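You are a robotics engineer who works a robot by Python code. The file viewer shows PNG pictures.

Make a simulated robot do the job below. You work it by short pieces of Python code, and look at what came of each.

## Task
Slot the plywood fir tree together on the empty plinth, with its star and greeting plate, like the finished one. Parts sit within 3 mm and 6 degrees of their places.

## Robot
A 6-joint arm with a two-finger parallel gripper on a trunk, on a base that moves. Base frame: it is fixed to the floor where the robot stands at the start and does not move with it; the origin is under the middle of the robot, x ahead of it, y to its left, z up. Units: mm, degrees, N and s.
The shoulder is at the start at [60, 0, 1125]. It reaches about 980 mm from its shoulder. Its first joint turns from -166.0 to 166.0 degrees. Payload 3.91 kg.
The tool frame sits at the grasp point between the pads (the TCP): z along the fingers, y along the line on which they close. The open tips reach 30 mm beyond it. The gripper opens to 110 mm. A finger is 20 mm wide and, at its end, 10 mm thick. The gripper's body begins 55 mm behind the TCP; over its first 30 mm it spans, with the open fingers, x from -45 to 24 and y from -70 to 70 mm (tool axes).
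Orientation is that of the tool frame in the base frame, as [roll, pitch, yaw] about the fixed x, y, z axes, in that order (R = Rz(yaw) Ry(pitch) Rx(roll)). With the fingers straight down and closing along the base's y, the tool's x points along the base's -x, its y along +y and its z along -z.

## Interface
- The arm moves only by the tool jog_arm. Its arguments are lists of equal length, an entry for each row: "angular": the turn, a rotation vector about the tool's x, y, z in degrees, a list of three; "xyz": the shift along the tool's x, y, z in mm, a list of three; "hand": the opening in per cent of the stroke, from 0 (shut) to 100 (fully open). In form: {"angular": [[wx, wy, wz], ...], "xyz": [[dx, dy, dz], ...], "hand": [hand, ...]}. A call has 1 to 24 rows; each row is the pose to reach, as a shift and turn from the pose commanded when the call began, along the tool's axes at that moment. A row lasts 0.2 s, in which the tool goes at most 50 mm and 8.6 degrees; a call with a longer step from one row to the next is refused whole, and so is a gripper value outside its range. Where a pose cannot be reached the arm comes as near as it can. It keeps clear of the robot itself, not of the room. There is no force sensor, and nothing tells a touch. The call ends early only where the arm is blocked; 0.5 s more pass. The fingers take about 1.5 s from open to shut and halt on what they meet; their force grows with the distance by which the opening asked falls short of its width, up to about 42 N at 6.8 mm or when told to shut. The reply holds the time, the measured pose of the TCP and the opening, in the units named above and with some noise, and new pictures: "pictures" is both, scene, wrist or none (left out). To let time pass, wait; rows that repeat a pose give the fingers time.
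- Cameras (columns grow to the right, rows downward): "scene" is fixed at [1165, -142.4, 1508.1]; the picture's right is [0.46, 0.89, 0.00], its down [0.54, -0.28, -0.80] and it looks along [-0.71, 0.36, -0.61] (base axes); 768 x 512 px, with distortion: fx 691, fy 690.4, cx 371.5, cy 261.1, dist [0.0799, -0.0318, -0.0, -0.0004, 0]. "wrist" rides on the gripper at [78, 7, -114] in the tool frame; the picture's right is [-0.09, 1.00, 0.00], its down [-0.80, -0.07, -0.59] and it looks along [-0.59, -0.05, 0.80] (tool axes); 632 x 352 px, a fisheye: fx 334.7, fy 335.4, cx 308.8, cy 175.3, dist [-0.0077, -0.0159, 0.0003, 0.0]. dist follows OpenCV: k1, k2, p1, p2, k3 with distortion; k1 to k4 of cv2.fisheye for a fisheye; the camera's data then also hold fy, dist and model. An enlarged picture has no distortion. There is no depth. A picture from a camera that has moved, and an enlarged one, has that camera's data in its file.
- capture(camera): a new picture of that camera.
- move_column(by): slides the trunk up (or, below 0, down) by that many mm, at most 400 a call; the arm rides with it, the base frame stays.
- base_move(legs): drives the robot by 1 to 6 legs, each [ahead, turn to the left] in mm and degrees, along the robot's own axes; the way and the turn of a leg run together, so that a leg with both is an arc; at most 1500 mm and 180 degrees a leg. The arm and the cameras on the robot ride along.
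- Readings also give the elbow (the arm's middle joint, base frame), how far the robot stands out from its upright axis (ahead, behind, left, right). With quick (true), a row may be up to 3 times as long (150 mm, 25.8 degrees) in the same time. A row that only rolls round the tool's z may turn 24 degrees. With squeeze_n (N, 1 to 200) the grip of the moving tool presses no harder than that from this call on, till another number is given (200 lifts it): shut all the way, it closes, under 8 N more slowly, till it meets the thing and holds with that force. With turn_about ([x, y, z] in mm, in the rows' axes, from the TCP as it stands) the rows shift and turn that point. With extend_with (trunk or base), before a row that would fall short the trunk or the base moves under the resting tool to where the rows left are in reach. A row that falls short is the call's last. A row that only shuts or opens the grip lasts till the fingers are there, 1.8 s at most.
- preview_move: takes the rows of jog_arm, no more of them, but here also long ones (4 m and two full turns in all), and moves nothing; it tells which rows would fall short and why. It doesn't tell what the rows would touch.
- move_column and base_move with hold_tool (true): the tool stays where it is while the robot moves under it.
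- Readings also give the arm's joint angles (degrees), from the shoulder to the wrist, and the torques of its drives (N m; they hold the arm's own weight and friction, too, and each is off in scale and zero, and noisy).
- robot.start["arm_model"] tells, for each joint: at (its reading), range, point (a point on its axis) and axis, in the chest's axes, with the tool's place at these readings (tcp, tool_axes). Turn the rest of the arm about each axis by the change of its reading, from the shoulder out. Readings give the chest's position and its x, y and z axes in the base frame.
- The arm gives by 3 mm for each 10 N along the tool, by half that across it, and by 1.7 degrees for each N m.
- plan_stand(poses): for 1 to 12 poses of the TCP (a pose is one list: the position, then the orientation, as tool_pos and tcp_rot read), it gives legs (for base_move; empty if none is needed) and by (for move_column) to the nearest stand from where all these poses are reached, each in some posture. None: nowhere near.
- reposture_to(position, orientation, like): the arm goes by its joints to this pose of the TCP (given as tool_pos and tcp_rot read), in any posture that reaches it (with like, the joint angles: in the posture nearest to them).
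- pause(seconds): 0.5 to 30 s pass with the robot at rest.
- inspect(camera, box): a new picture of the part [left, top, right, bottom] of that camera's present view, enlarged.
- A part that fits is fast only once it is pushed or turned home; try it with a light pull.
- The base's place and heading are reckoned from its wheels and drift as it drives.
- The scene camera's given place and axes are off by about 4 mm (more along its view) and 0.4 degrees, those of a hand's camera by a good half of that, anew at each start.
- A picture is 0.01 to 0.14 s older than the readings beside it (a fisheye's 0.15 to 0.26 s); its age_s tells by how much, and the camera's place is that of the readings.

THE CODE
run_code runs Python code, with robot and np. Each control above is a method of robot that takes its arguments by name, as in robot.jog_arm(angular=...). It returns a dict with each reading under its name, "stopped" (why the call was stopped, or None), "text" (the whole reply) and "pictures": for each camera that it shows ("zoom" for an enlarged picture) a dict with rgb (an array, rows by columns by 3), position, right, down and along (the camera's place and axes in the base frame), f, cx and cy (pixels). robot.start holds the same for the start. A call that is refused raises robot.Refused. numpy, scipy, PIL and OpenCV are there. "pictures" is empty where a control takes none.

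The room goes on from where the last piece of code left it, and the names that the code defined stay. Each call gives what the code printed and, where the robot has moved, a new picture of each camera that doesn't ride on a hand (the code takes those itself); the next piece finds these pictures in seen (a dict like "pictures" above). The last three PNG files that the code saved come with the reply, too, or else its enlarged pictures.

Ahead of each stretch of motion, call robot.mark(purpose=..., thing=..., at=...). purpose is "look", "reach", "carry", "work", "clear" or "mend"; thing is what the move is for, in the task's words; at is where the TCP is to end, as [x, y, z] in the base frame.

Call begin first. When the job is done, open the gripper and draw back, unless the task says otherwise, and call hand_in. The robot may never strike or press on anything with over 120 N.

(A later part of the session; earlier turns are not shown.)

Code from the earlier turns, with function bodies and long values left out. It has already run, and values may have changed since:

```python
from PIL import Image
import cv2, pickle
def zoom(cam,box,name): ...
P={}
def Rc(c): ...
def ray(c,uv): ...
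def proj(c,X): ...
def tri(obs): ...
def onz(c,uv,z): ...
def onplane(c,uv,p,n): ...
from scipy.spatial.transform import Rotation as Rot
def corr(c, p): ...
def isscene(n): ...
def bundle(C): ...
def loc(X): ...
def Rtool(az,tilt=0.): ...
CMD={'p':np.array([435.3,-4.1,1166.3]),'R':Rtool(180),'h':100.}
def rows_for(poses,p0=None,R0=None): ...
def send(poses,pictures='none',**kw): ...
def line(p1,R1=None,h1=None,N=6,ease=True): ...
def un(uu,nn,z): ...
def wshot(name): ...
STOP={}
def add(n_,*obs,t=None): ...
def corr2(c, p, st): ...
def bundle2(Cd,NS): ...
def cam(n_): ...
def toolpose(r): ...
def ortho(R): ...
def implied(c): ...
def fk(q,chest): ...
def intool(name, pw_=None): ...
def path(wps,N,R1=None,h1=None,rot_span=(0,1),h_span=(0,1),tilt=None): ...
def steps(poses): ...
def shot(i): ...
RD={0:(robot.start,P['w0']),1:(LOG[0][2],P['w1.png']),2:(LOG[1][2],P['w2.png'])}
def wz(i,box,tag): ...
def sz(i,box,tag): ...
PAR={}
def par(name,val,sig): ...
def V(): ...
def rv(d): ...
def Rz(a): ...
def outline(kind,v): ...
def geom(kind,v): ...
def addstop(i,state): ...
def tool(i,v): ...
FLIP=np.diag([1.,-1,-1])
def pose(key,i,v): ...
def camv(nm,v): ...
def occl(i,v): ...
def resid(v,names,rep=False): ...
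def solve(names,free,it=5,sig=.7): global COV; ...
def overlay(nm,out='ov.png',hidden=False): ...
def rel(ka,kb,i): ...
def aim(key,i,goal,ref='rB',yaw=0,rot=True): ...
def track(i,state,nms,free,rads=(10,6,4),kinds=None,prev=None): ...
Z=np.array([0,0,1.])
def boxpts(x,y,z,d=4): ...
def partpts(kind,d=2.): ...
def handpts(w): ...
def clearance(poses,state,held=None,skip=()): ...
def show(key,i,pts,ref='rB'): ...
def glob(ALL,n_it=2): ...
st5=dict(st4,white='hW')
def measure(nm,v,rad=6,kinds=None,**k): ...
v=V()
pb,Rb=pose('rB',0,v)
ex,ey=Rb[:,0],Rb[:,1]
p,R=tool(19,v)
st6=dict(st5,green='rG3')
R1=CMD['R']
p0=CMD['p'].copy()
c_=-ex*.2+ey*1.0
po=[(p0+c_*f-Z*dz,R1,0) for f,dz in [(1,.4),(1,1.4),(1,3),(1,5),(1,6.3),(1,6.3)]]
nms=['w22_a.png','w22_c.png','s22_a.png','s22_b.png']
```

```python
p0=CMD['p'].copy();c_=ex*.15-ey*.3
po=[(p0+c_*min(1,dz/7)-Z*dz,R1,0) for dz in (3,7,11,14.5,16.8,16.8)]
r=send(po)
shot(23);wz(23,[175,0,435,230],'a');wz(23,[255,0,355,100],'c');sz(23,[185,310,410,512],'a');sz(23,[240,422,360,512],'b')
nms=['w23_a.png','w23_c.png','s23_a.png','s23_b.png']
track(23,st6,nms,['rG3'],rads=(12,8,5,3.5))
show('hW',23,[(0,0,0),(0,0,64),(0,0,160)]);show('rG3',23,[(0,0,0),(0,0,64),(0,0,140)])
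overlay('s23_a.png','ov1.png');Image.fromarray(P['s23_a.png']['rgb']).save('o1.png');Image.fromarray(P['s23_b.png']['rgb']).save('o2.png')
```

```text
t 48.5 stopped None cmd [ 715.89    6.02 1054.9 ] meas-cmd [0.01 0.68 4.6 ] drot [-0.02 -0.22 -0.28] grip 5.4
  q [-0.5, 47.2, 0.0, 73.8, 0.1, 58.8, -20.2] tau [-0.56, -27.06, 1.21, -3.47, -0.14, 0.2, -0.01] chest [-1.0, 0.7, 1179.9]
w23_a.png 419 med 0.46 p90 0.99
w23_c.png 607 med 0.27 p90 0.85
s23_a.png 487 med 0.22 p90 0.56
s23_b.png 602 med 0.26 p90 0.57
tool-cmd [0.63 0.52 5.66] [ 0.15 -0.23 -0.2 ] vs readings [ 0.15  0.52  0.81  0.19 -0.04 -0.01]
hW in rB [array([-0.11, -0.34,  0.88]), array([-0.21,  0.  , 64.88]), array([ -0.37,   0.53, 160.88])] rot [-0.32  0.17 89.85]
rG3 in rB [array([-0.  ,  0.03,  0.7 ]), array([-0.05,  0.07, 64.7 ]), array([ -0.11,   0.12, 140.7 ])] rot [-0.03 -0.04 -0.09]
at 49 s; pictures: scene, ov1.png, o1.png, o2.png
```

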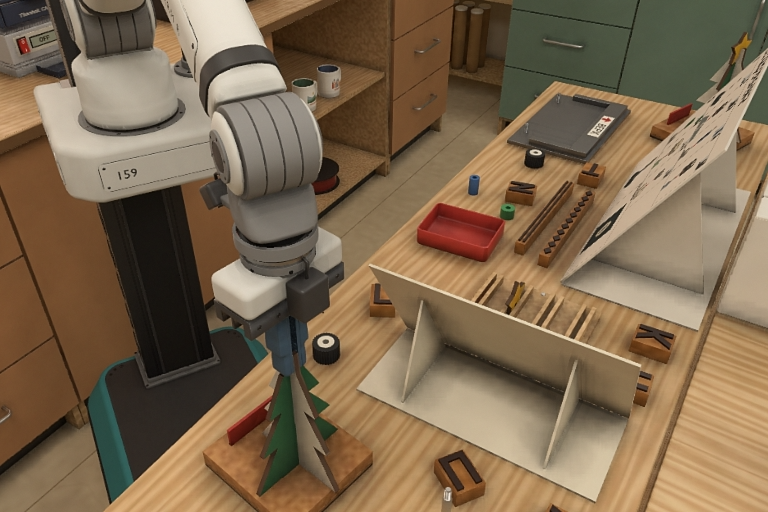

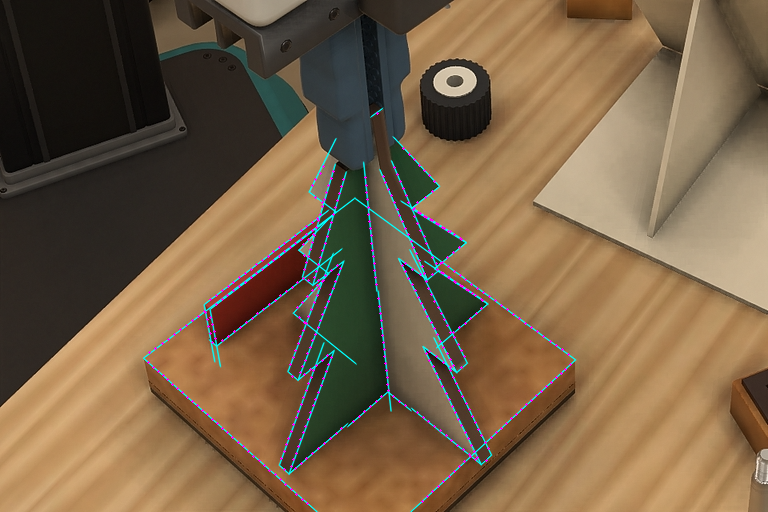

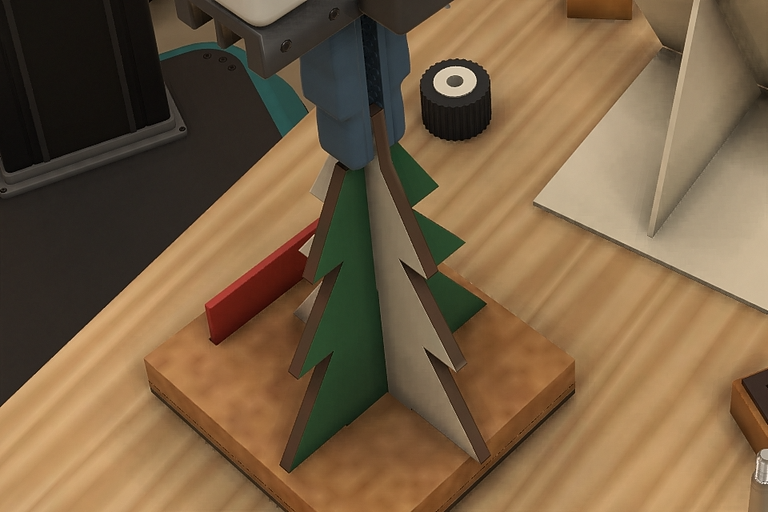

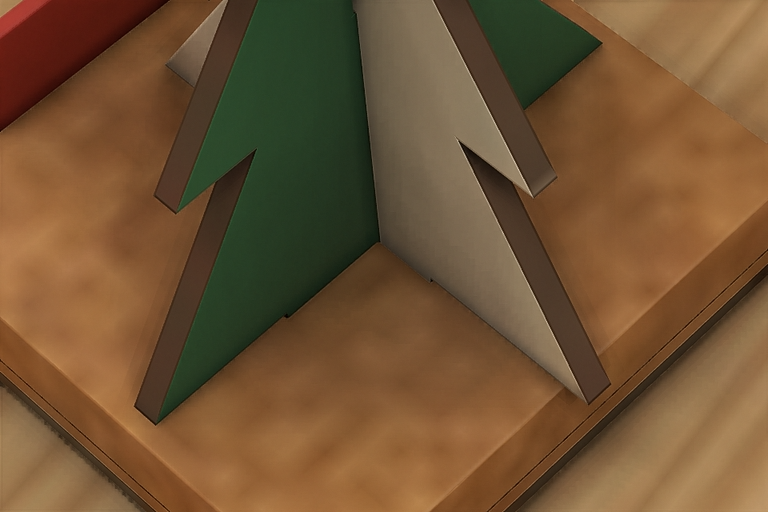

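```python
c=camv('s_fin2.png',V());zt=PAR['rB'][0][2]
b=onz(c,(180,239),zt);b2=onz(c,(301,181),zt);cA=onz(c,(86,241),zt);cB=onz(c,(680,289),zt);print(b,b2,cA,cB,np.linalg.norm(cA-cB))
d=b2-b;yaw=np.degrees(np.arctan2(d[1],d[0]));Rf=Rz(yaw);o=cA-Rf@np.array([-61.74,87.85,0]);print(yaw,o,Rf.T@(cB-o))
par('rFB',[*o,0,0,yaw],[10,10,.01,.01,.01,3])
def setparts():
    d=PAR['rFB'][0];R=Rz(d[5])
    for k,off,yw in (('rFP',[0,71.88,-15.3],0),('rFG',[0,0,.8],0),('rFW',[0,0,.8],90),('rFS',[0,0,164],0)):
        z=PAR[k][0][2] if k in PAR else d[2]+off[2]
        p=d[:3]+R@np.array(off);par(k,[p[0],p[1],z,0,0,d[5]+yw],[.01,.01,5,.01,.01,.01])
setparts()
RD[99]=RD[0];addstop(99,dict(plinth='rFB',plate='rFP',green='rFG',white='rFW',star='rFS'))
STOP['s_fin1.png']=STOP['s_fin2.png']=99
overlay('s_fin1.png','ov1.png',True);overlay('s_fin2.png','ov2.png',True)
```

```text
[310.27 973.39 885.59] [ 297.05 1043.69  885.59] [296.93 944.47 885.59] [ 412.09 1090.62  885.59] 186.07356358124446
100.65362986624119 [ 371.85 1021.38  885.59] [ 60.6  -52.35   0.  ]
at 49 s; pictures: ov1.png, ov2.png
```

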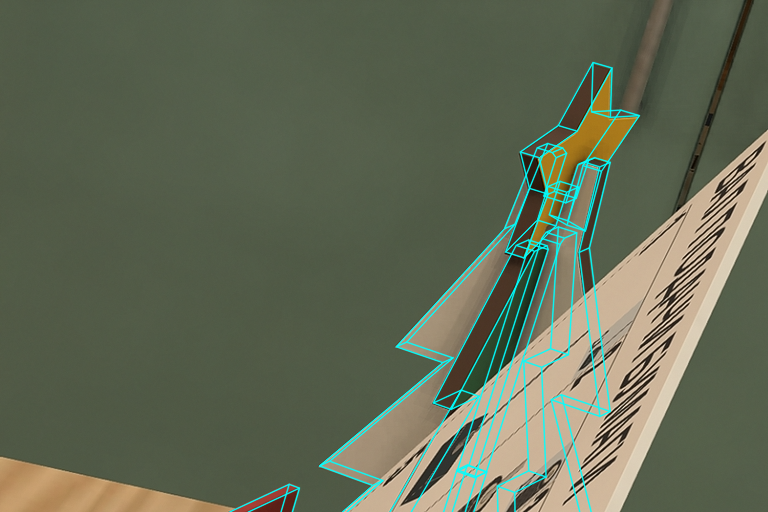

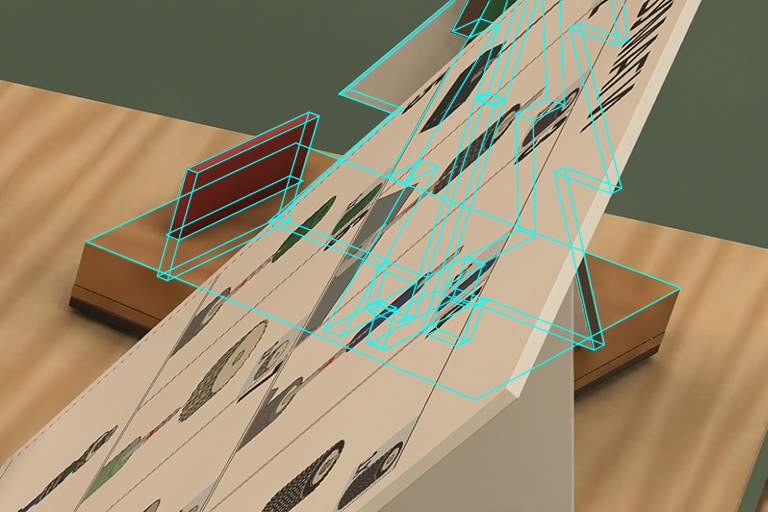

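```python
robot.mark(purpose='clear',thing='white tree panel',at=[715.9,6.0,1100.])
p0=CMD['p']+Z*4.4-ey*.2
r=send([(p0,CMD['R'],0),(p0,CMD['R'],21)])
p,R=pose('hW',23,V());par('rW2',[p[0],p[1],p[2],0,0,200.7],[.6,.6,.5,1,.3,1])
st7=dict(st6,white='rW2')
S0=PAR['rS'][0];sx,sy=S0[0]-.6,S0[1]+.4
po=path([[p0[0],p0[1],1100],un(-300,635,1122),un(-185,665,1120),un(-70,700,1065),[sx,sy,985],[sx,sy,931.3]],20,Rtool(120.35),21,rot_span=(.1,.85))
po.append(po[-1])
print(np.array([loc(p[0]) for p in po]))
clearance(po,st7)
```

```text
t 49.2 stopped None cmd [ 716.08    6.09 1059.3 ] meas-cmd [ 0.12  0.61 -0.2 ] drot [-0.02 -0.22 -0.28] grip 23.5
  q [-0.5, 47.1, 0.0, 73.9, 0.1, 58.7, -20.2] tau [-0.45, -33.76, 0.87, -5.8, 0.11, -0.14, -0.05] chest [0.0, 0.0, 1179.0]
[[-353.46  622.79 1074.76]
 [-353.46  622.79 1092.12]
 [-350.87  623.37 1105.36]
 [-328.84  628.3  1116.77]
 [-298.68  635.32 1122.  ]
 [-270.72  642.23 1121.86]
 [-240.09  650.05 1121.43]
 [-208.31  658.51 1120.72]
 [-177.08  667.3  1119.36]
 [-146.3   676.84 1110.78]
 [-116.3   686.49 1095.35]
 [ -88.    695.15 1077.11]
 [ -61.65  701.97 1059.63]
 [ -32.51  707.86 1041.27]
 [  -6.37  712.49 1021.63]
 [  10.39  715.24 1001.63]
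 [  14.99  715.96  982.2 ]
 [  14.99  715.96  962.82]
 [  14.99  715.96  945.16]
 [  14.99  715.96  931.3 ]
 [  14.99  715.96  931.3 ]]
steps (np.float64(35.08991470215072), np.float64(9.034034024187116)) clear {('hand', 'white'): (8.0, 0), ('hand', 'green'): (8.4, 0), ('hand', 'board'): (44.4, 9), ('hand', 'star'): (8.3, 20), ('hand', 'rails'): (15.8, 19)}
every row is in reach
at 49 s; pictures: scene
```

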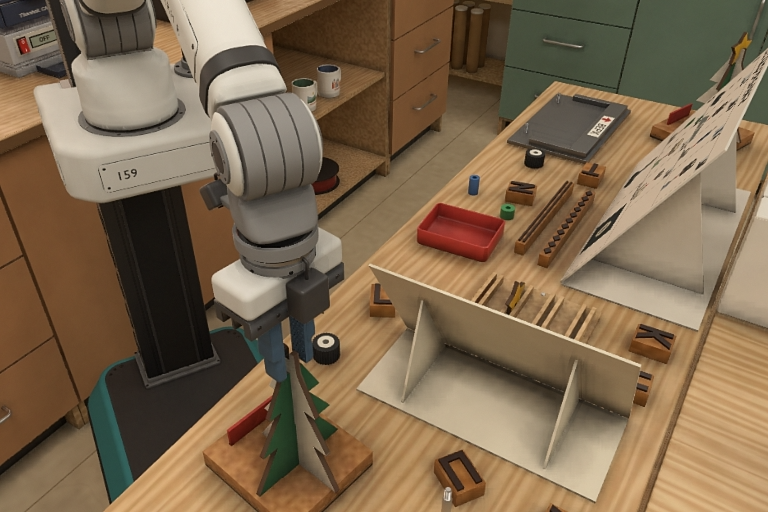

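```python
po=path([[p0[0],p0[1],1100],un(-300,635,1122),un(-185,665,1120),un(-70,700,1065),[sx,sy,985],[sx,sy,931.3]],21,Rtool(120.35),21,rot_span=(.08,.9))
po.append(po[-1]);print(steps(po))
robot.mark(purpose='reach',thing='star',at=[float(sx),float(sy),931.3])
r=send(po)
shot(24);wz(24,[235,50,385,200],'a');sz(24,[465,250,565,330],'a');sz(24,[195,335,415,512],'b')
nms=['w24_a.png','s24_a.png']
track(24,st7,nms,[],rads=(14,10,7,4))
v=V();tp,tR=tool(24,v);p,R=pose('rS',24,v)
print('star in tool',tR.T@(p-tp),np.degrees(Rot.from_matrix(FLIP@tR.T@R).as_rotvec()))
overlay('w24_a.png','ov1.png');overlay('s24_a.png','ov3.png');Image.fromarray(P['s24_b.png']['rgb']).save('ov4.png')
```

```text
(np.float64(33.601944510352816), np.float64(7.885583472466697))
t 54.0 stopped None cmd [612.13 371.65 931.3 ] meas-cmd [-0.23 -0.35  0.1 ] drot [ 0.05 -0.09 -0.05] grip 23.5
  q [-33.9, 58.9, 0.0, 72.5, 0.0, 48.5, 93.5] tau [-0.44, -36.38, 1.07, -4.45, 0.13, -0.17, -0.1] chest [-0.2, 0.0, 1179.1]
w24_a.png 165 med 0.21 p90 1.04
s24_a.png 63 med 0.06 p90 0.59
tool-cmd [-0.05  0.16  0.61] [ 0.12 -0.03  0.08] vs readings [0.66 0.65 0.56 0.02 0.01 0.07]
star in tool [-0.87  0.22 37.23] [ 0.07  0.09 -0.03]
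at 54 s; pictures: scene, ov1.png, ov3.png, ov4.png
```

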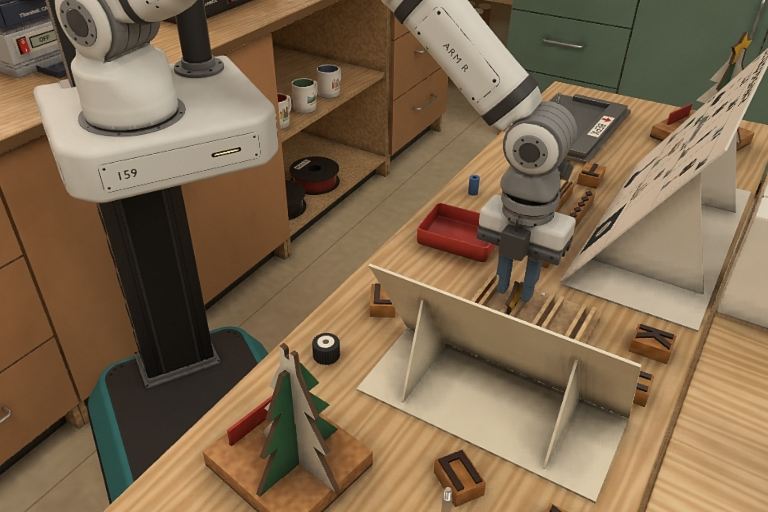

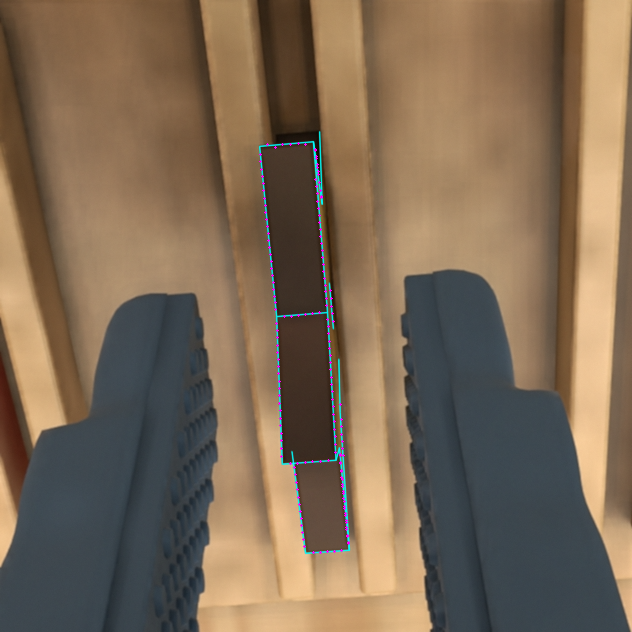

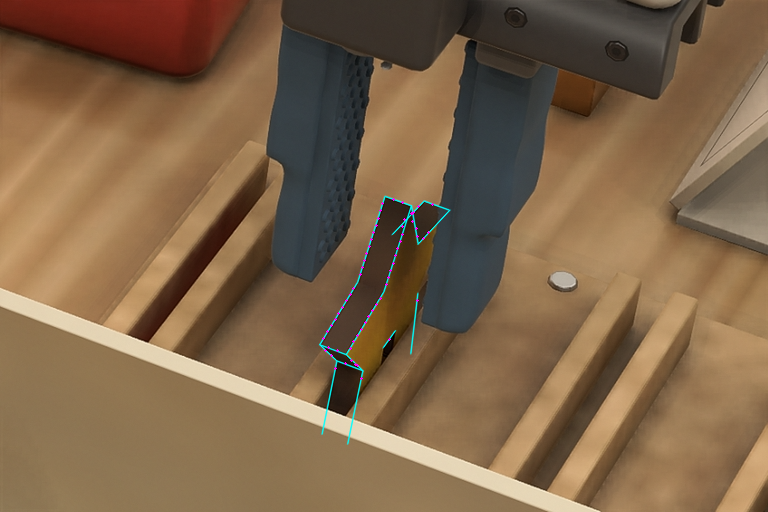

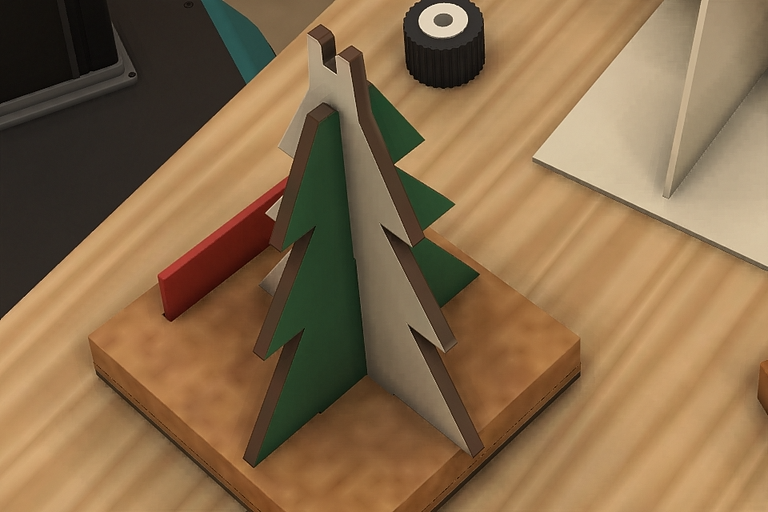

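```python
r=send([(CMD['p'],CMD['R'],0)])
par('hS',[-.87,.08,37.2,0,0,0],[1.5,.5,1.5,.6,1,.5])
st8=dict(st7,star='hS')
B=PAR['rB'][0];p0=CMD['p'].copy()
tgt=np.array([B[0],B[1],B[2]+188.5+37.2-.6])+ex*.87+np.array([-.6,-.9,0])
po=path([[p0[0],p0[1],965],un(-15,708,1040),un(-90,685,1115),un(-200,655,1152),un(-310,631,1155),[tgt[0],tgt[1],1135],tgt],19,Rtool(110.75),rot_span=(.15,.9))
po.append(po[-1])
print(np.array([loc(p[0]) for p in po]))
clearance(po,st8,('star','hS'))
```

```text
t 54.7 stopped None cmd [612.13 371.65 931.3 ] meas-cmd [-0.03 -0.15 -0.3 ] drot [ 0.05 -0.09 -0.05] grip 5.4
  q [-33.9, 58.9, 0.0, 72.5, 0.0, 48.5, 93.4] tau [-0.71, -36.2, 1.07, -5.07, 0.09, -0.02, -0.05] chest [-0.1, 0.1, 1179.1]
[[  14.99  715.96  945.17]
 [  14.99  715.96  963.37]
 [  11.96  715.19  985.25]
 [   1.92  712.57 1010.21]
 [ -12.57  708.68 1035.93]
 [ -29.65  703.65 1061.29]
 [ -52.63  696.45 1086.77]
 [ -79.52  688.12 1108.64]
 [-108.61  679.6  1124.64]
 [-141.37  670.4  1138.75]
 [-175.66  661.2  1148.77]
 [-209.12  652.77 1152.45]
 [-242.15  645.18 1153.78]
 [-273.65  638.44 1154.62]
 [-301.92  632.63 1154.98]
 [-329.46  627.24 1151.42]
 [-350.56  623.32 1139.75]
 [-352.57  622.96 1126.14]
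 [-352.57  622.96 1110.69]
 [-352.57  622.96 1110.69]]
steps (np.float64(36.89197211663978), np.float64(1.1321151418166975)) clear {('hand', 'rails'): (20.4, 0), ('part', 'rails'): (0.7, 0), ('part', 'board'): (43.2, 10), ('part', 'white'): (3.3, 18), ('part', 'green'): (23.8, 19), ('hand', 'white'): (28.4, 19), ('hand', 'green'): (54.7, 19)}
every row is in reach
at 55 s; pictures: scene
```

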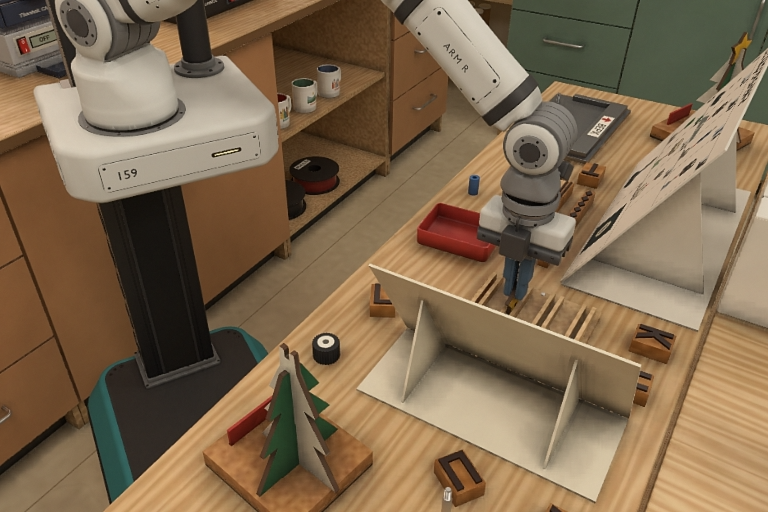

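```python
robot.mark(purpose='carry',thing='star',at=[float(tgt[0]),float(tgt[1]),1086.5])
r=send(po)
shot(25);wz(25,[205,0,405,200],'a');wz(25,[255,45,355,145],'c');sz(25,[185,290,410,512],'a');sz(25,[228,295,348,385],'b')
nms=['w25_a.png','w25_c.png','s25_a.png','s25_b.png']
STOP['s24_b.png']=24
for rad in (7,5,3.5):
    measure('s24_b.png',V(),rad);solve(['s24_b.png'],['rW2','rG3'],it=3)
track(25,st8,nms,['hS','rW2'],rads=(12,8,5,3.5))
print(PAR['hS'][0])
show('hS',25,[(0,0,-17.6),(0,0,0)]);show('rW2',25,[(0,0,0),(0,0,160)]);show('hS',25,[(0,0,-17.6),(0,0,0)],'rW2')
overlay('s25_b.png','ov1.png');overlay('w25_c.png','ov2.png');Image.fromarray(P['s25_b.png']['rgb']).save('o2.png')
```

```text
t 59.1 stopped None cmd [ 715.77    6.94 1110.69] meas-cmd [-0.27 -0.94  1.51] drot [ 0.04 -0.09  0.05] grip 5.3
  q [-0.5, 43.8, 0.0, 71.8, 0.0, 64.4, 69.6] tau [-0.49, -33.87, 0.74, -5.9, 0.04, -0.05, 0.0] chest [-0.2, 0.1, 1179.1]
w25_a.png 628 med 0.33 p90 1.27
w25_c.png 658 med 0.29 p90 0.89
s25_a.png 504 med 0.16 p90 0.57
s25_b.png 271 med 0.28 p90 1.06
tool-cmd [-0.99 -0.97  0.33] [ 0.05 -0.04  0.16] vs readings [-0.81  0.62 -1.27  0.08 -0.    0.  ]
[-0.47  0.08 37.24 -0.21  0.08  0.04]
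hS in rB [array([ -0.75,   1.96, 170.59]), array([ -0.73,   2.04, 188.19])] rot [-0.26  0.06  0.16]
rW2 in rB [array([-0.12, -0.29,  0.65]), array([ -0.2 ,  -0.07, 160.65])] rot [-0.08  0.04 89.89]
hS in rW2 [array([  2.02,   0.55, 169.94]), array([  2.07,   0.52, 187.54])] rot [ -0.08   0.21 -89.73]
at 59 s; pictures: scene, ov1.png, ov2.png, o2.png
```

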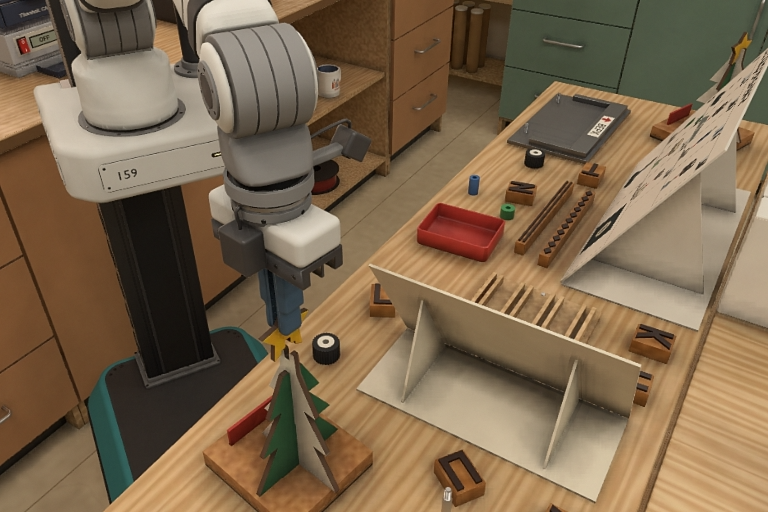

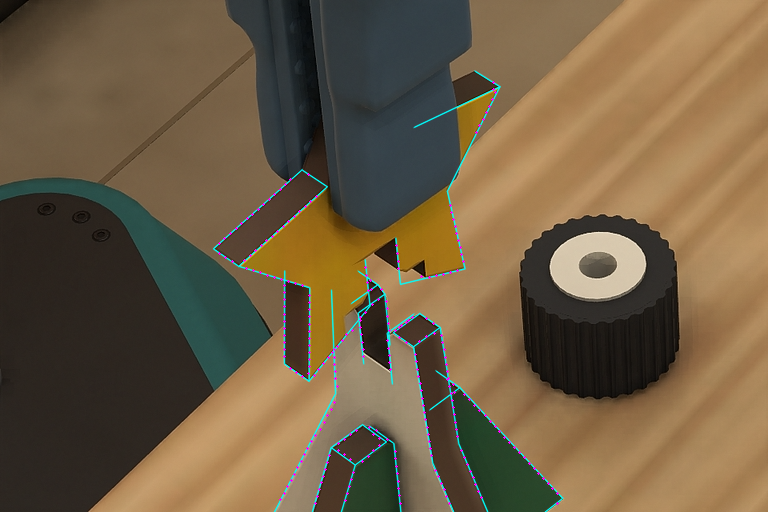

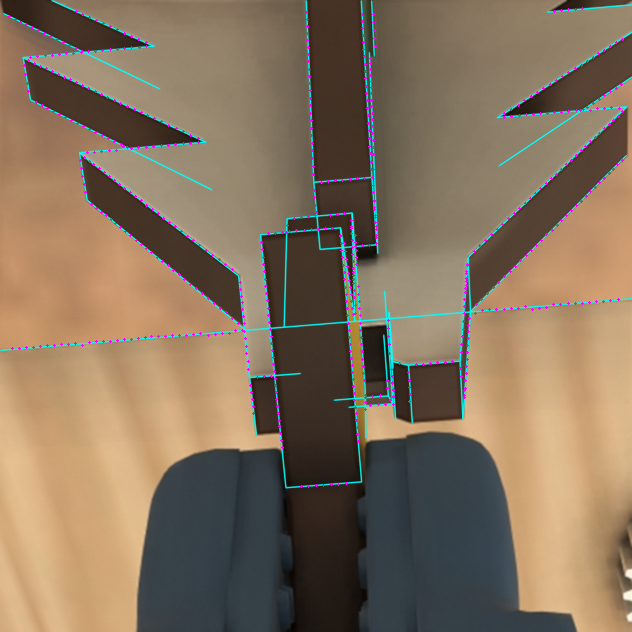

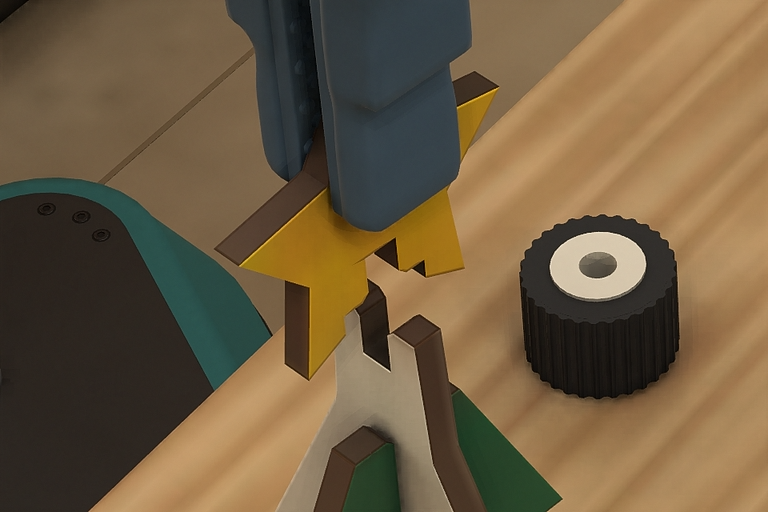

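```python
robot.mark(purpose='work',thing='star',at=[716.6,7.4,1086.5])
p0=CMD['p'].copy();R1=CMD['R'];c_=ex*.5-ey*2.0
po=[(p0+c_*f-Z*dz,R1,0) for f,dz in [(.8,1.5),(1,4),(1,5.5),(1,5.5)]]
r=send(po)
shot(26);wz(26,[205,0,405,200],'a');wz(26,[255,45,355,145],'c');sz(26,[185,290,410,512],'a');sz(26,[228,295,348,385],'b')
nms=['w26_a.png','w26_c.png','s26_a.png','s26_b.png']
track(26,st8,nms,['rW2'],rads=(12,8,5,3.5),prev=(25,-2))
show('hS',26,[(0,0,-17.6),(0,0,0)]);show('rW2',26,[(0,0,0),(0,0,160)]);show('hS',26,[(0,0,-17.6),(0,0,0)],'rW2')
overlay('s26_b.png','ov1.png');overlay('w26_c.png','ov2.png');Image.fromarray(P['s26_b.png']['rgb']).save('o2.png')
```

```text
t 60.3 stopped None cmd [ 717.47    8.12 1105.19] meas-cmd [-0.17 -0.32  1.41] drot [ 0.04 -0.09  0.05] grip 5.3
  q [-0.7, 44.5, 0.0, 71.3, 0.0, 64.2, 69.8] tau [-0.56, -33.52, 0.49, -6.15, 0.04, -0.06, 0.02] chest [0.0, 0.0, 1179.1]
w26_a.png 620 med 0.33 p90 1.59
w26_c.png 639 med 0.32 p90 1.04
s26_a.png 500 med 0.16 p90 0.55
s26_b.png 245 med 0.35 p90 0.95
tool-cmd [-0.21  0.28  0.57] [0.02 0.06 0.22] vs readings [-0.43  0.29 -0.77  0.03  0.08  0.12]
hS in rB [array([  0.64,  -1.12, 165.33]), array([  0.66,  -1.07, 182.93])] rot [-0.16  0.05  0.22]
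rW2 in rB [array([-0.17, -0.19,  0.39]), array([ -0.2 ,  -0.17, 160.39])] rot [-0.01 -0.   90.  ]
hS in rW2 [array([ -0.95,  -0.84, 164.94]), array([ -0.9 ,  -0.86, 182.54])] rot [ -0.07   0.16 -89.78]
at 60 s; pictures: scene, ov1.png, ov2.png, o2.png
```

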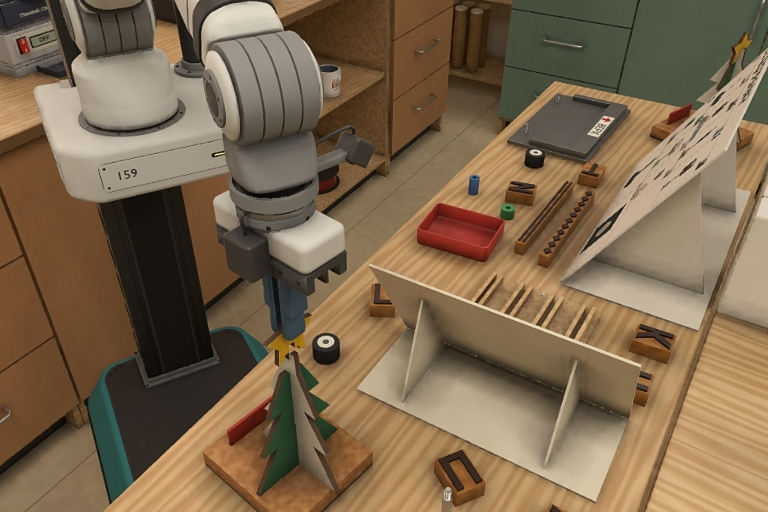

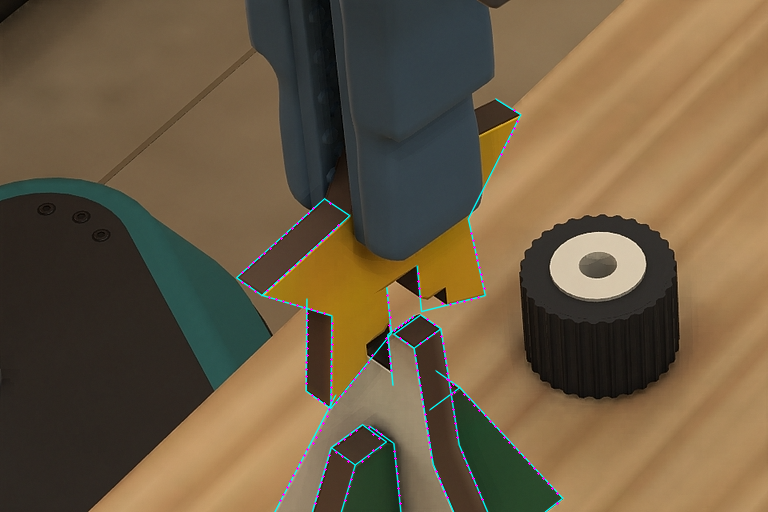

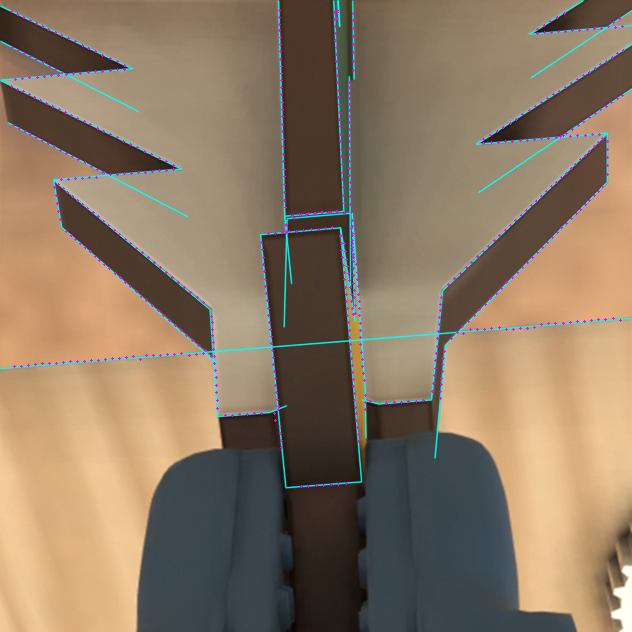

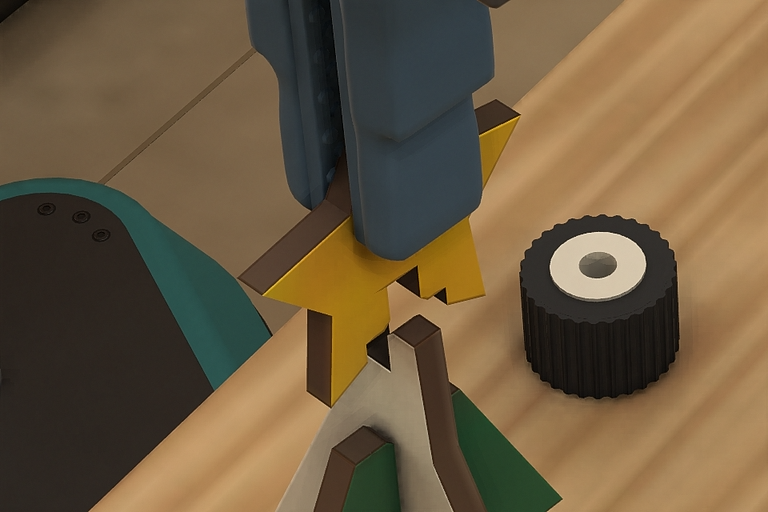

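```python
p0=CMD['p'].copy();c_=-ex*.55+ey*.6
po=[(p0+c_*f-Z*dz,R1,0) for f,dz in [(1,.8),(1,3),(1,6),(1,9),(1,11.5),(1,13),(1,13)]]
r=send(po)
shot(27);wz(27,[205,0,405,200],'a');wz(27,[255,55,355,155],'c');sz(27,[185,290,410,512],'a');sz(27,[228,300,348,390],'b')
nms=['w27_a.png','w27_c.png','s27_a.png','s27_b.png']
track(27,st8,nms,['rW2'],rads=(12,8,5,3.5))
show('hS',27,[(0,0,-17.6),(0,0,0)]);show('rW2',27,[(0,0,0),(0,0,160)]);show('hS',27,[(0,0,-17.6),(0,0,0)],'rW2')
overlay('s27_b.png','ov1.png');overlay('w27_c.png','ov2.png');Image.fromarray(P['s27_b.png']['rgb']).save('o2.png')
```

```text
t 61.7 stopped None cmd [ 717.1     7.39 1092.19] meas-cmd [-0.1  -0.89  1.71] drot [ 0.04 -0.09  0.05] grip 5.3
  q [-0.6, 45.2, 0.0, 72.0, 0.0, 62.8, 69.7] tau [-0.49, -33.53, 1.31, -5.74, 0.16, -0.17, -0.06] chest [-0.1, 0.0, 1179.1]
w27_a.png 627 med 0.33 p90 1.49
w27_c.png 529 med 0.33 p90 1.22
s27_a.png 491 med 0.18 p90 0.6
s27_b.png 249 med 0.35 p90 1.52
tool-cmd [-0.08 -0.08  0.85] [ 0.25 -0.1   0.21] vs readings [-0.05  0.64 -0.78  0.21 -0.05  0.05]
hS in rB [array([ -0.14,  -0.74, 152.61]), array([ -0.17,  -0.62, 170.21])] rot [-0.39 -0.11  0.21]
rW2 in rB [array([-0.14, -0.16,  0.2 ]), array([ -0.33,  -0.22, 160.2 ])] rot [-0.03 -0.07 89.99]
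hS in rW2 [array([ -0.52,  -0.18, 152.41]), array([ -0.39,  -0.17, 170.01])] rot [ -0.36   0.3  -89.79]
at 62 s; pictures: scene, ov1.png, ov2.png, o2.png
```

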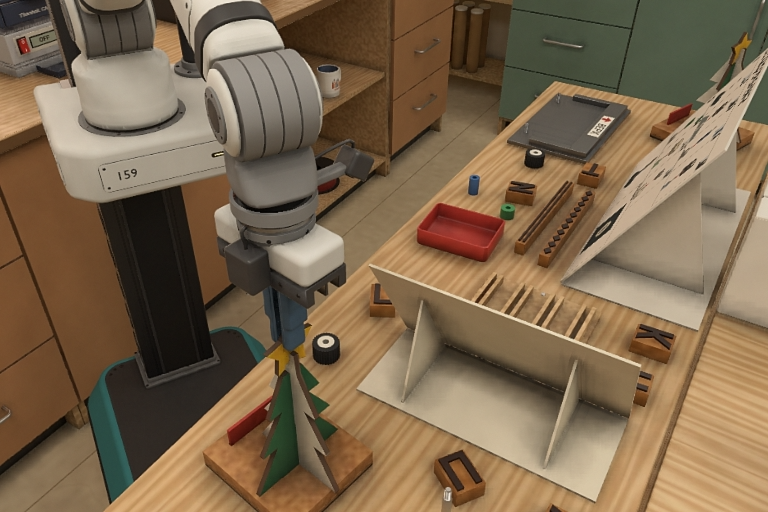

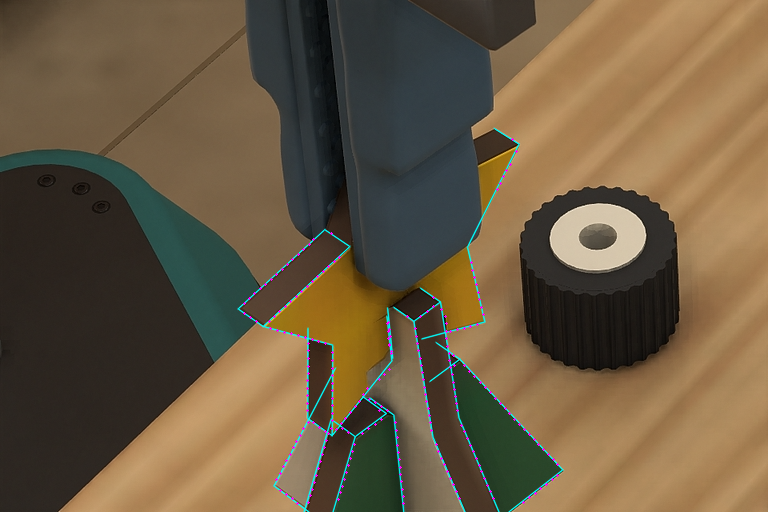

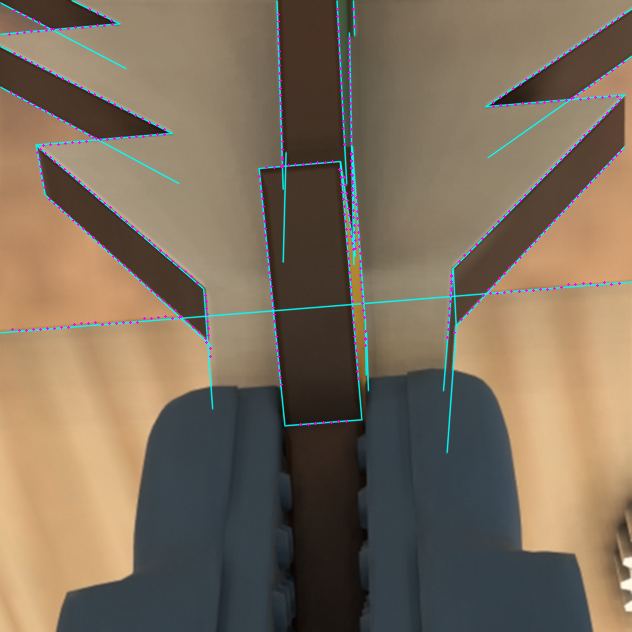

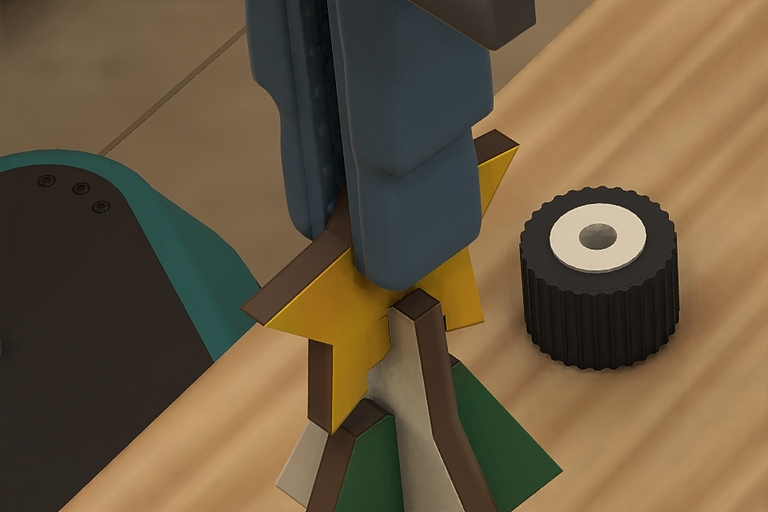

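```python
p0=CMD['p'].copy();c_=ey*.3
po=[(p0+c_-Z*dz,R1,0) for dz in (2.5,5.5,8.5,10,10)]
r=send(po)
shot(28);wz(28,[205,0,405,200],'a');wz(28,[255,55,355,155],'c');sz(28,[185,290,410,512],'a');sz(28,[228,305,348,395],'b')
nms=['w28_a.png','w28_c.png','s28_a.png','s28_b.png']
track(28,st8,nms,['rW2'],rads=(14,9,5,3.5))
show('hS',28,[(0,0,-17.6),(0,0,0)]);show('rW2',28,[(0,0,0),(0,0,160)]);show('hS',28,[(0,0,-17.6),(0,0,0)],'rW2')
overlay('s28_b.png','ov1.png');overlay('w28_c.png','ov2.png');Image.fromarray(P['s28_b.png']['rgb']).save('o2.png')
```

```text
t 63.0 stopped None cmd [ 716.82    7.29 1082.19] meas-cmd [ 0.48 -1.09  4.21] drot [ 0.07 -0.19  0.05] grip 5.3
  q [-0.6, 45.7, 0.0, 72.3, 0.0, 61.9, 69.7] tau [-0.92, -28.81, 0.92, -4.24, -0.03, -0.08, -0.01] chest [-0.7, 0.5, 1178.3]
w28_a.png 631 med 0.32 p90 1.66
w28_c.png 507 med 0.28 p90 0.98
s28_a.png 481 med 0.16 p90 0.72
s28_b.png 257 med 0.28 p90 1.6
tool-cmd [0.33 0.1  3.57] [-0.12 -0.1   0.3 ] vs readings [ 0.01  0.53 -0.43 -0.14  0.02  0.18]
hS in rB [array([ -0.45,  -0.76, 145.32]), array([ -0.38,  -0.68, 162.92])] rot [-0.27  0.24  0.3 ]
rW2 in rB [array([ 0.01, -0.07,  0.12]), array([ -0.74,  -0.3 , 160.12])] rot [-0.15 -0.27 90.04]
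hS in rW2 [array([ -0.48,  -0.22, 145.2 ]), array([ -0.38,  -0.38, 162.8 ])] rot [  0.13   0.67 -89.73]
at 63 s; pictures: scene, ov1.png, ov2.png, o2.png
```

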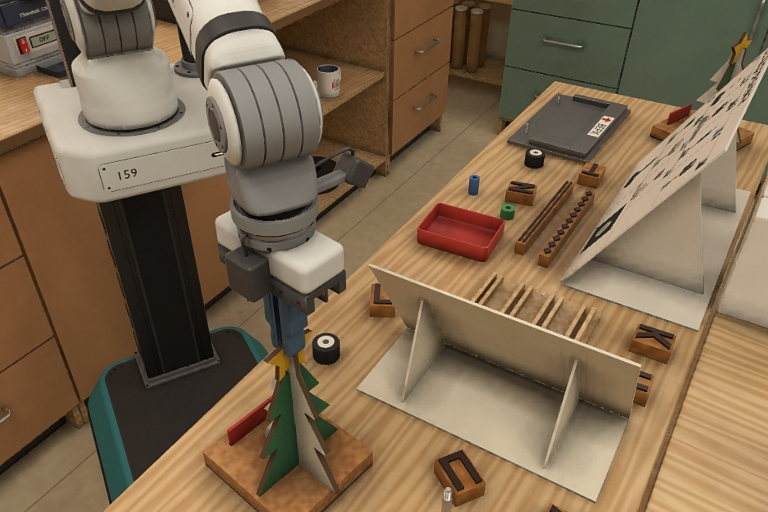

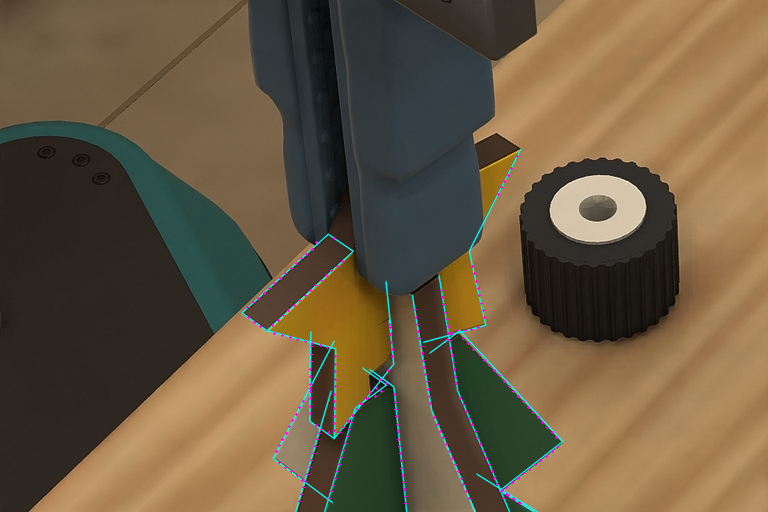

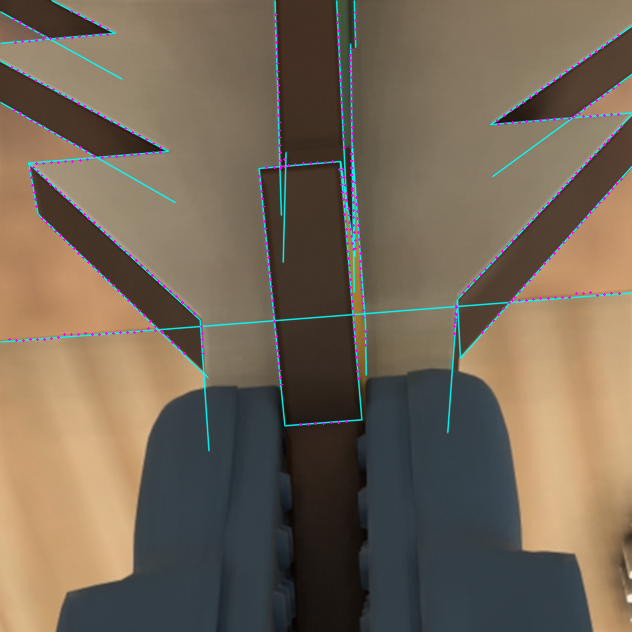

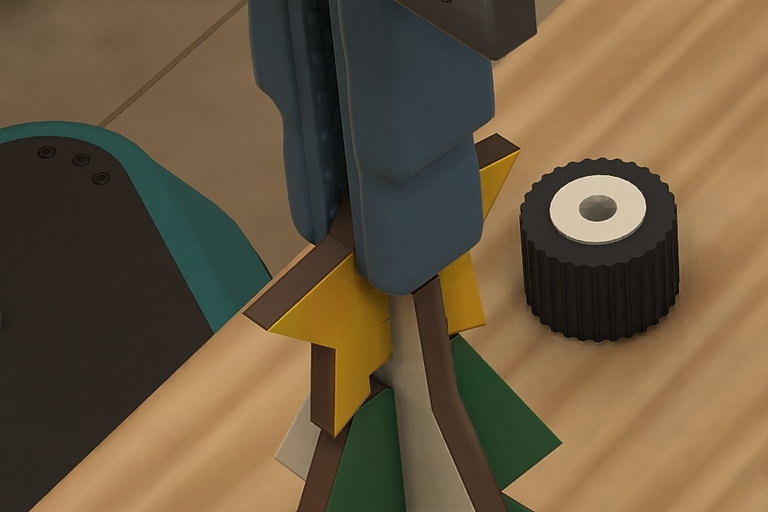

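```python
robot.mark(purpose='clear',thing='star',at=[610.,0.,1190.])
p0=CMD['p']+Z*2.8+ey*.3
r=send([(p0,CMD['R'],0),(p0,CMD['R'],22)])
if r['grip_width']>15:
    po=path([[p0[0],p0[1],1130],[685,5,1172],[610,0,1190]],8,None,100,h_span=(.1,.9))
    po.append(po[-1])
    r=send(po)
shot(29);wz(29,[330,20,590,240],'a');sz(29,[185,300,410,512],'a');sz(29,[228,305,348,395],'b');sz(29,[215,395,385,512],'c')
p,R=pose('hS',28,V());par('rS2',[*p,0,0,110.8],[1.5,1.5,1.5,3,3,3])
st9=dict(st8,star='rS2')
Image.fromarray(P['w29.png']['rgb']).save('o1.png');Image.fromarray(P['s29_a.png']['rgb']).save('o2.png');Image.fromarray(P['s29_b.png']['rgb']).save('o3.png')
```

```text
t 63.9 stopped None cmd [ 716.54    7.18 1084.99] meas-cmd [ 0.96 -0.88  1.01] drot [ 0.07 -0.19  0.05] grip 24.2
  q [-0.6, 45.7, 0.0, 72.4, 0.0, 61.9, 69.7] tau [-0.47, -34.08, 0.7, -5.56, 0.06, -0.12, -0.07] chest [-1.3, -0.5, 1178.4]
t 66.2 stopped None cmd [ 610.   -0. 1190.] meas-cmd [-0.1 -0.5  0.7] drot [ 0.14 -0.37  0.15] grip 110.1
  q [0.1, 24.6, 0.0, 91.9, 0.1, 63.3, 68.9] tau [-0.71, -25.37, 0.85, -5.61, 0.13, -0.17, -0.05] chest [-1.4, -0.5, 1178.4]
at 66 s; pictures: scene, o1.png, o2.png, o3.png
```

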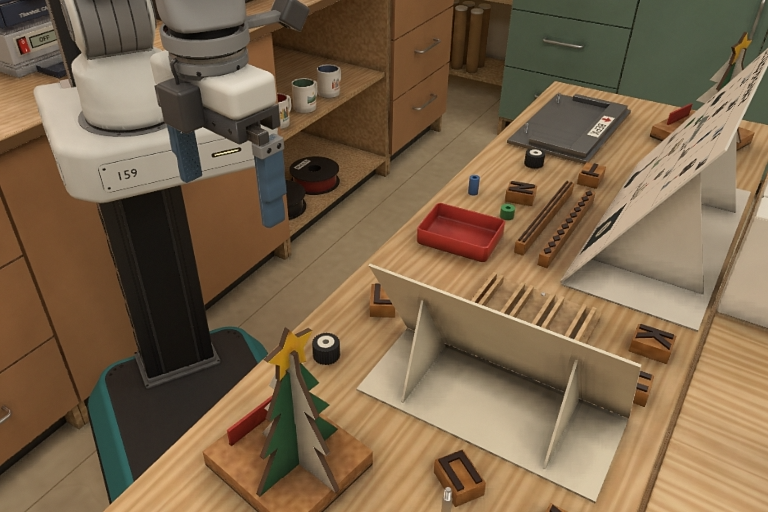

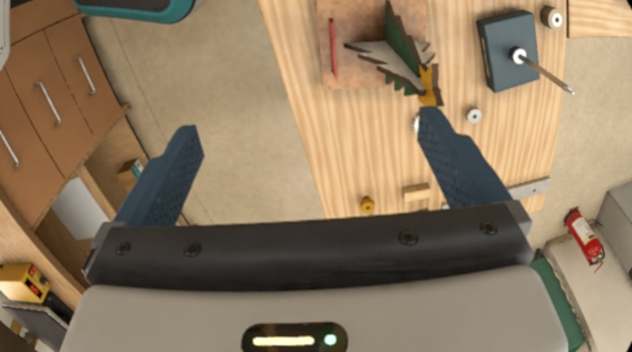

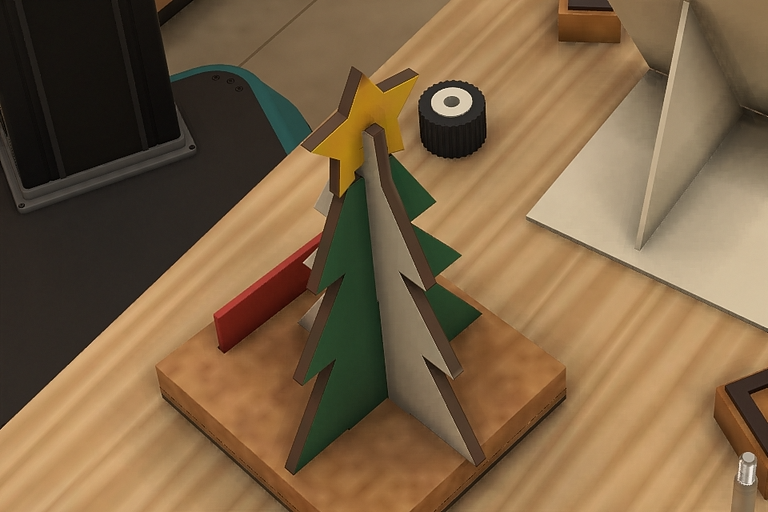

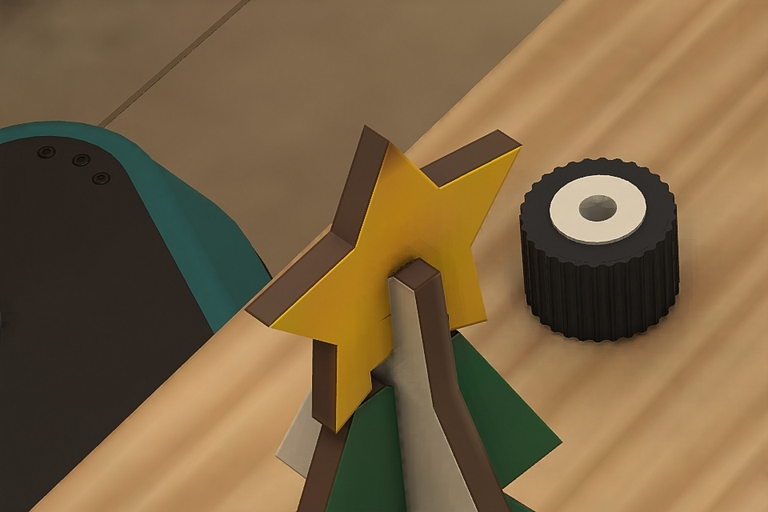

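```python
wz(29,[305,0,455,120],'b')
nms=['w29_b.png','s29_a.png','s29_b.png','s29_c.png']
for k in ('rG3','rW2','rP2'): PAR[k][1]=PAR[k][0].copy();PAR[k][2]=np.array([1.5,1.5,1.5,2,2,2.])
rB0=PAR['rB'][0].copy()
track(29,st9,nms,['rS2','rW2','rG3','rP2'],rads=(9,6,4,3))
show('rP2',29,[(0,0,0),(0,0,39)]);show('rG3',29,[(0,0,0),(0,0,140)]);show('rW2',29,[(0,0,0),(0,0,166)]);show('rS2',29,[(0,0,0),(0,0,30)])
overlay('s29_a.png','ov1.png');overlay('w29_b.png','ov2.png')
now=robot.capture(camera='scene')['pictures']['scene']['rgb']
d=np.abs(cv2.GaussianBlur(now,(3,3),0).astype(int)-cv2.GaussianBlur(P['s0']['rgb'],(3,3),0).astype(int)).max(2)
Image.fromarray(np.clip(d*4,0,255).astype(np.uint8)).save('diff.png')
```

```text
w29_b.png 724 med 0.25 p90 0.97
s29_a.png 546 med 0.2 p90 0.58
s29_b.png 358 med 0.15 p90 0.5
s29_c.png 757 med 0.14 p90 0.63
tool-cmd [ 0.24 -0.38  1.94] [ 0.22 -0.3   0.15] vs readings [-0.24  0.03  1.01  0.14  0.   -0.01]
rP2 in rB [array([ -0.47,  72.47, -14.78]), array([-0.57, 71.44, 24.21])] rot [ 1.51 -0.15  0.14]
rG3 in rB [array([0.03, 0.16, 0.56]), array([ -0.01,   0.24, 140.56])] rot [-0.03 -0.02 -0.06]
rW2 in rB [array([ 0.03, -0.16,  0.58]), array([ -0.25,  -0.16, 166.58])] rot [-0.07 -0.08 89.91]
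rS2 in rB [array([  0.16,  -0.53, 163.31]), array([  0.15,  -0.51, 193.31])] rot [-0.03 -0.02  0.2 ]
at 66 s; pictures: ov1.png, ov2.png, diff.png
```

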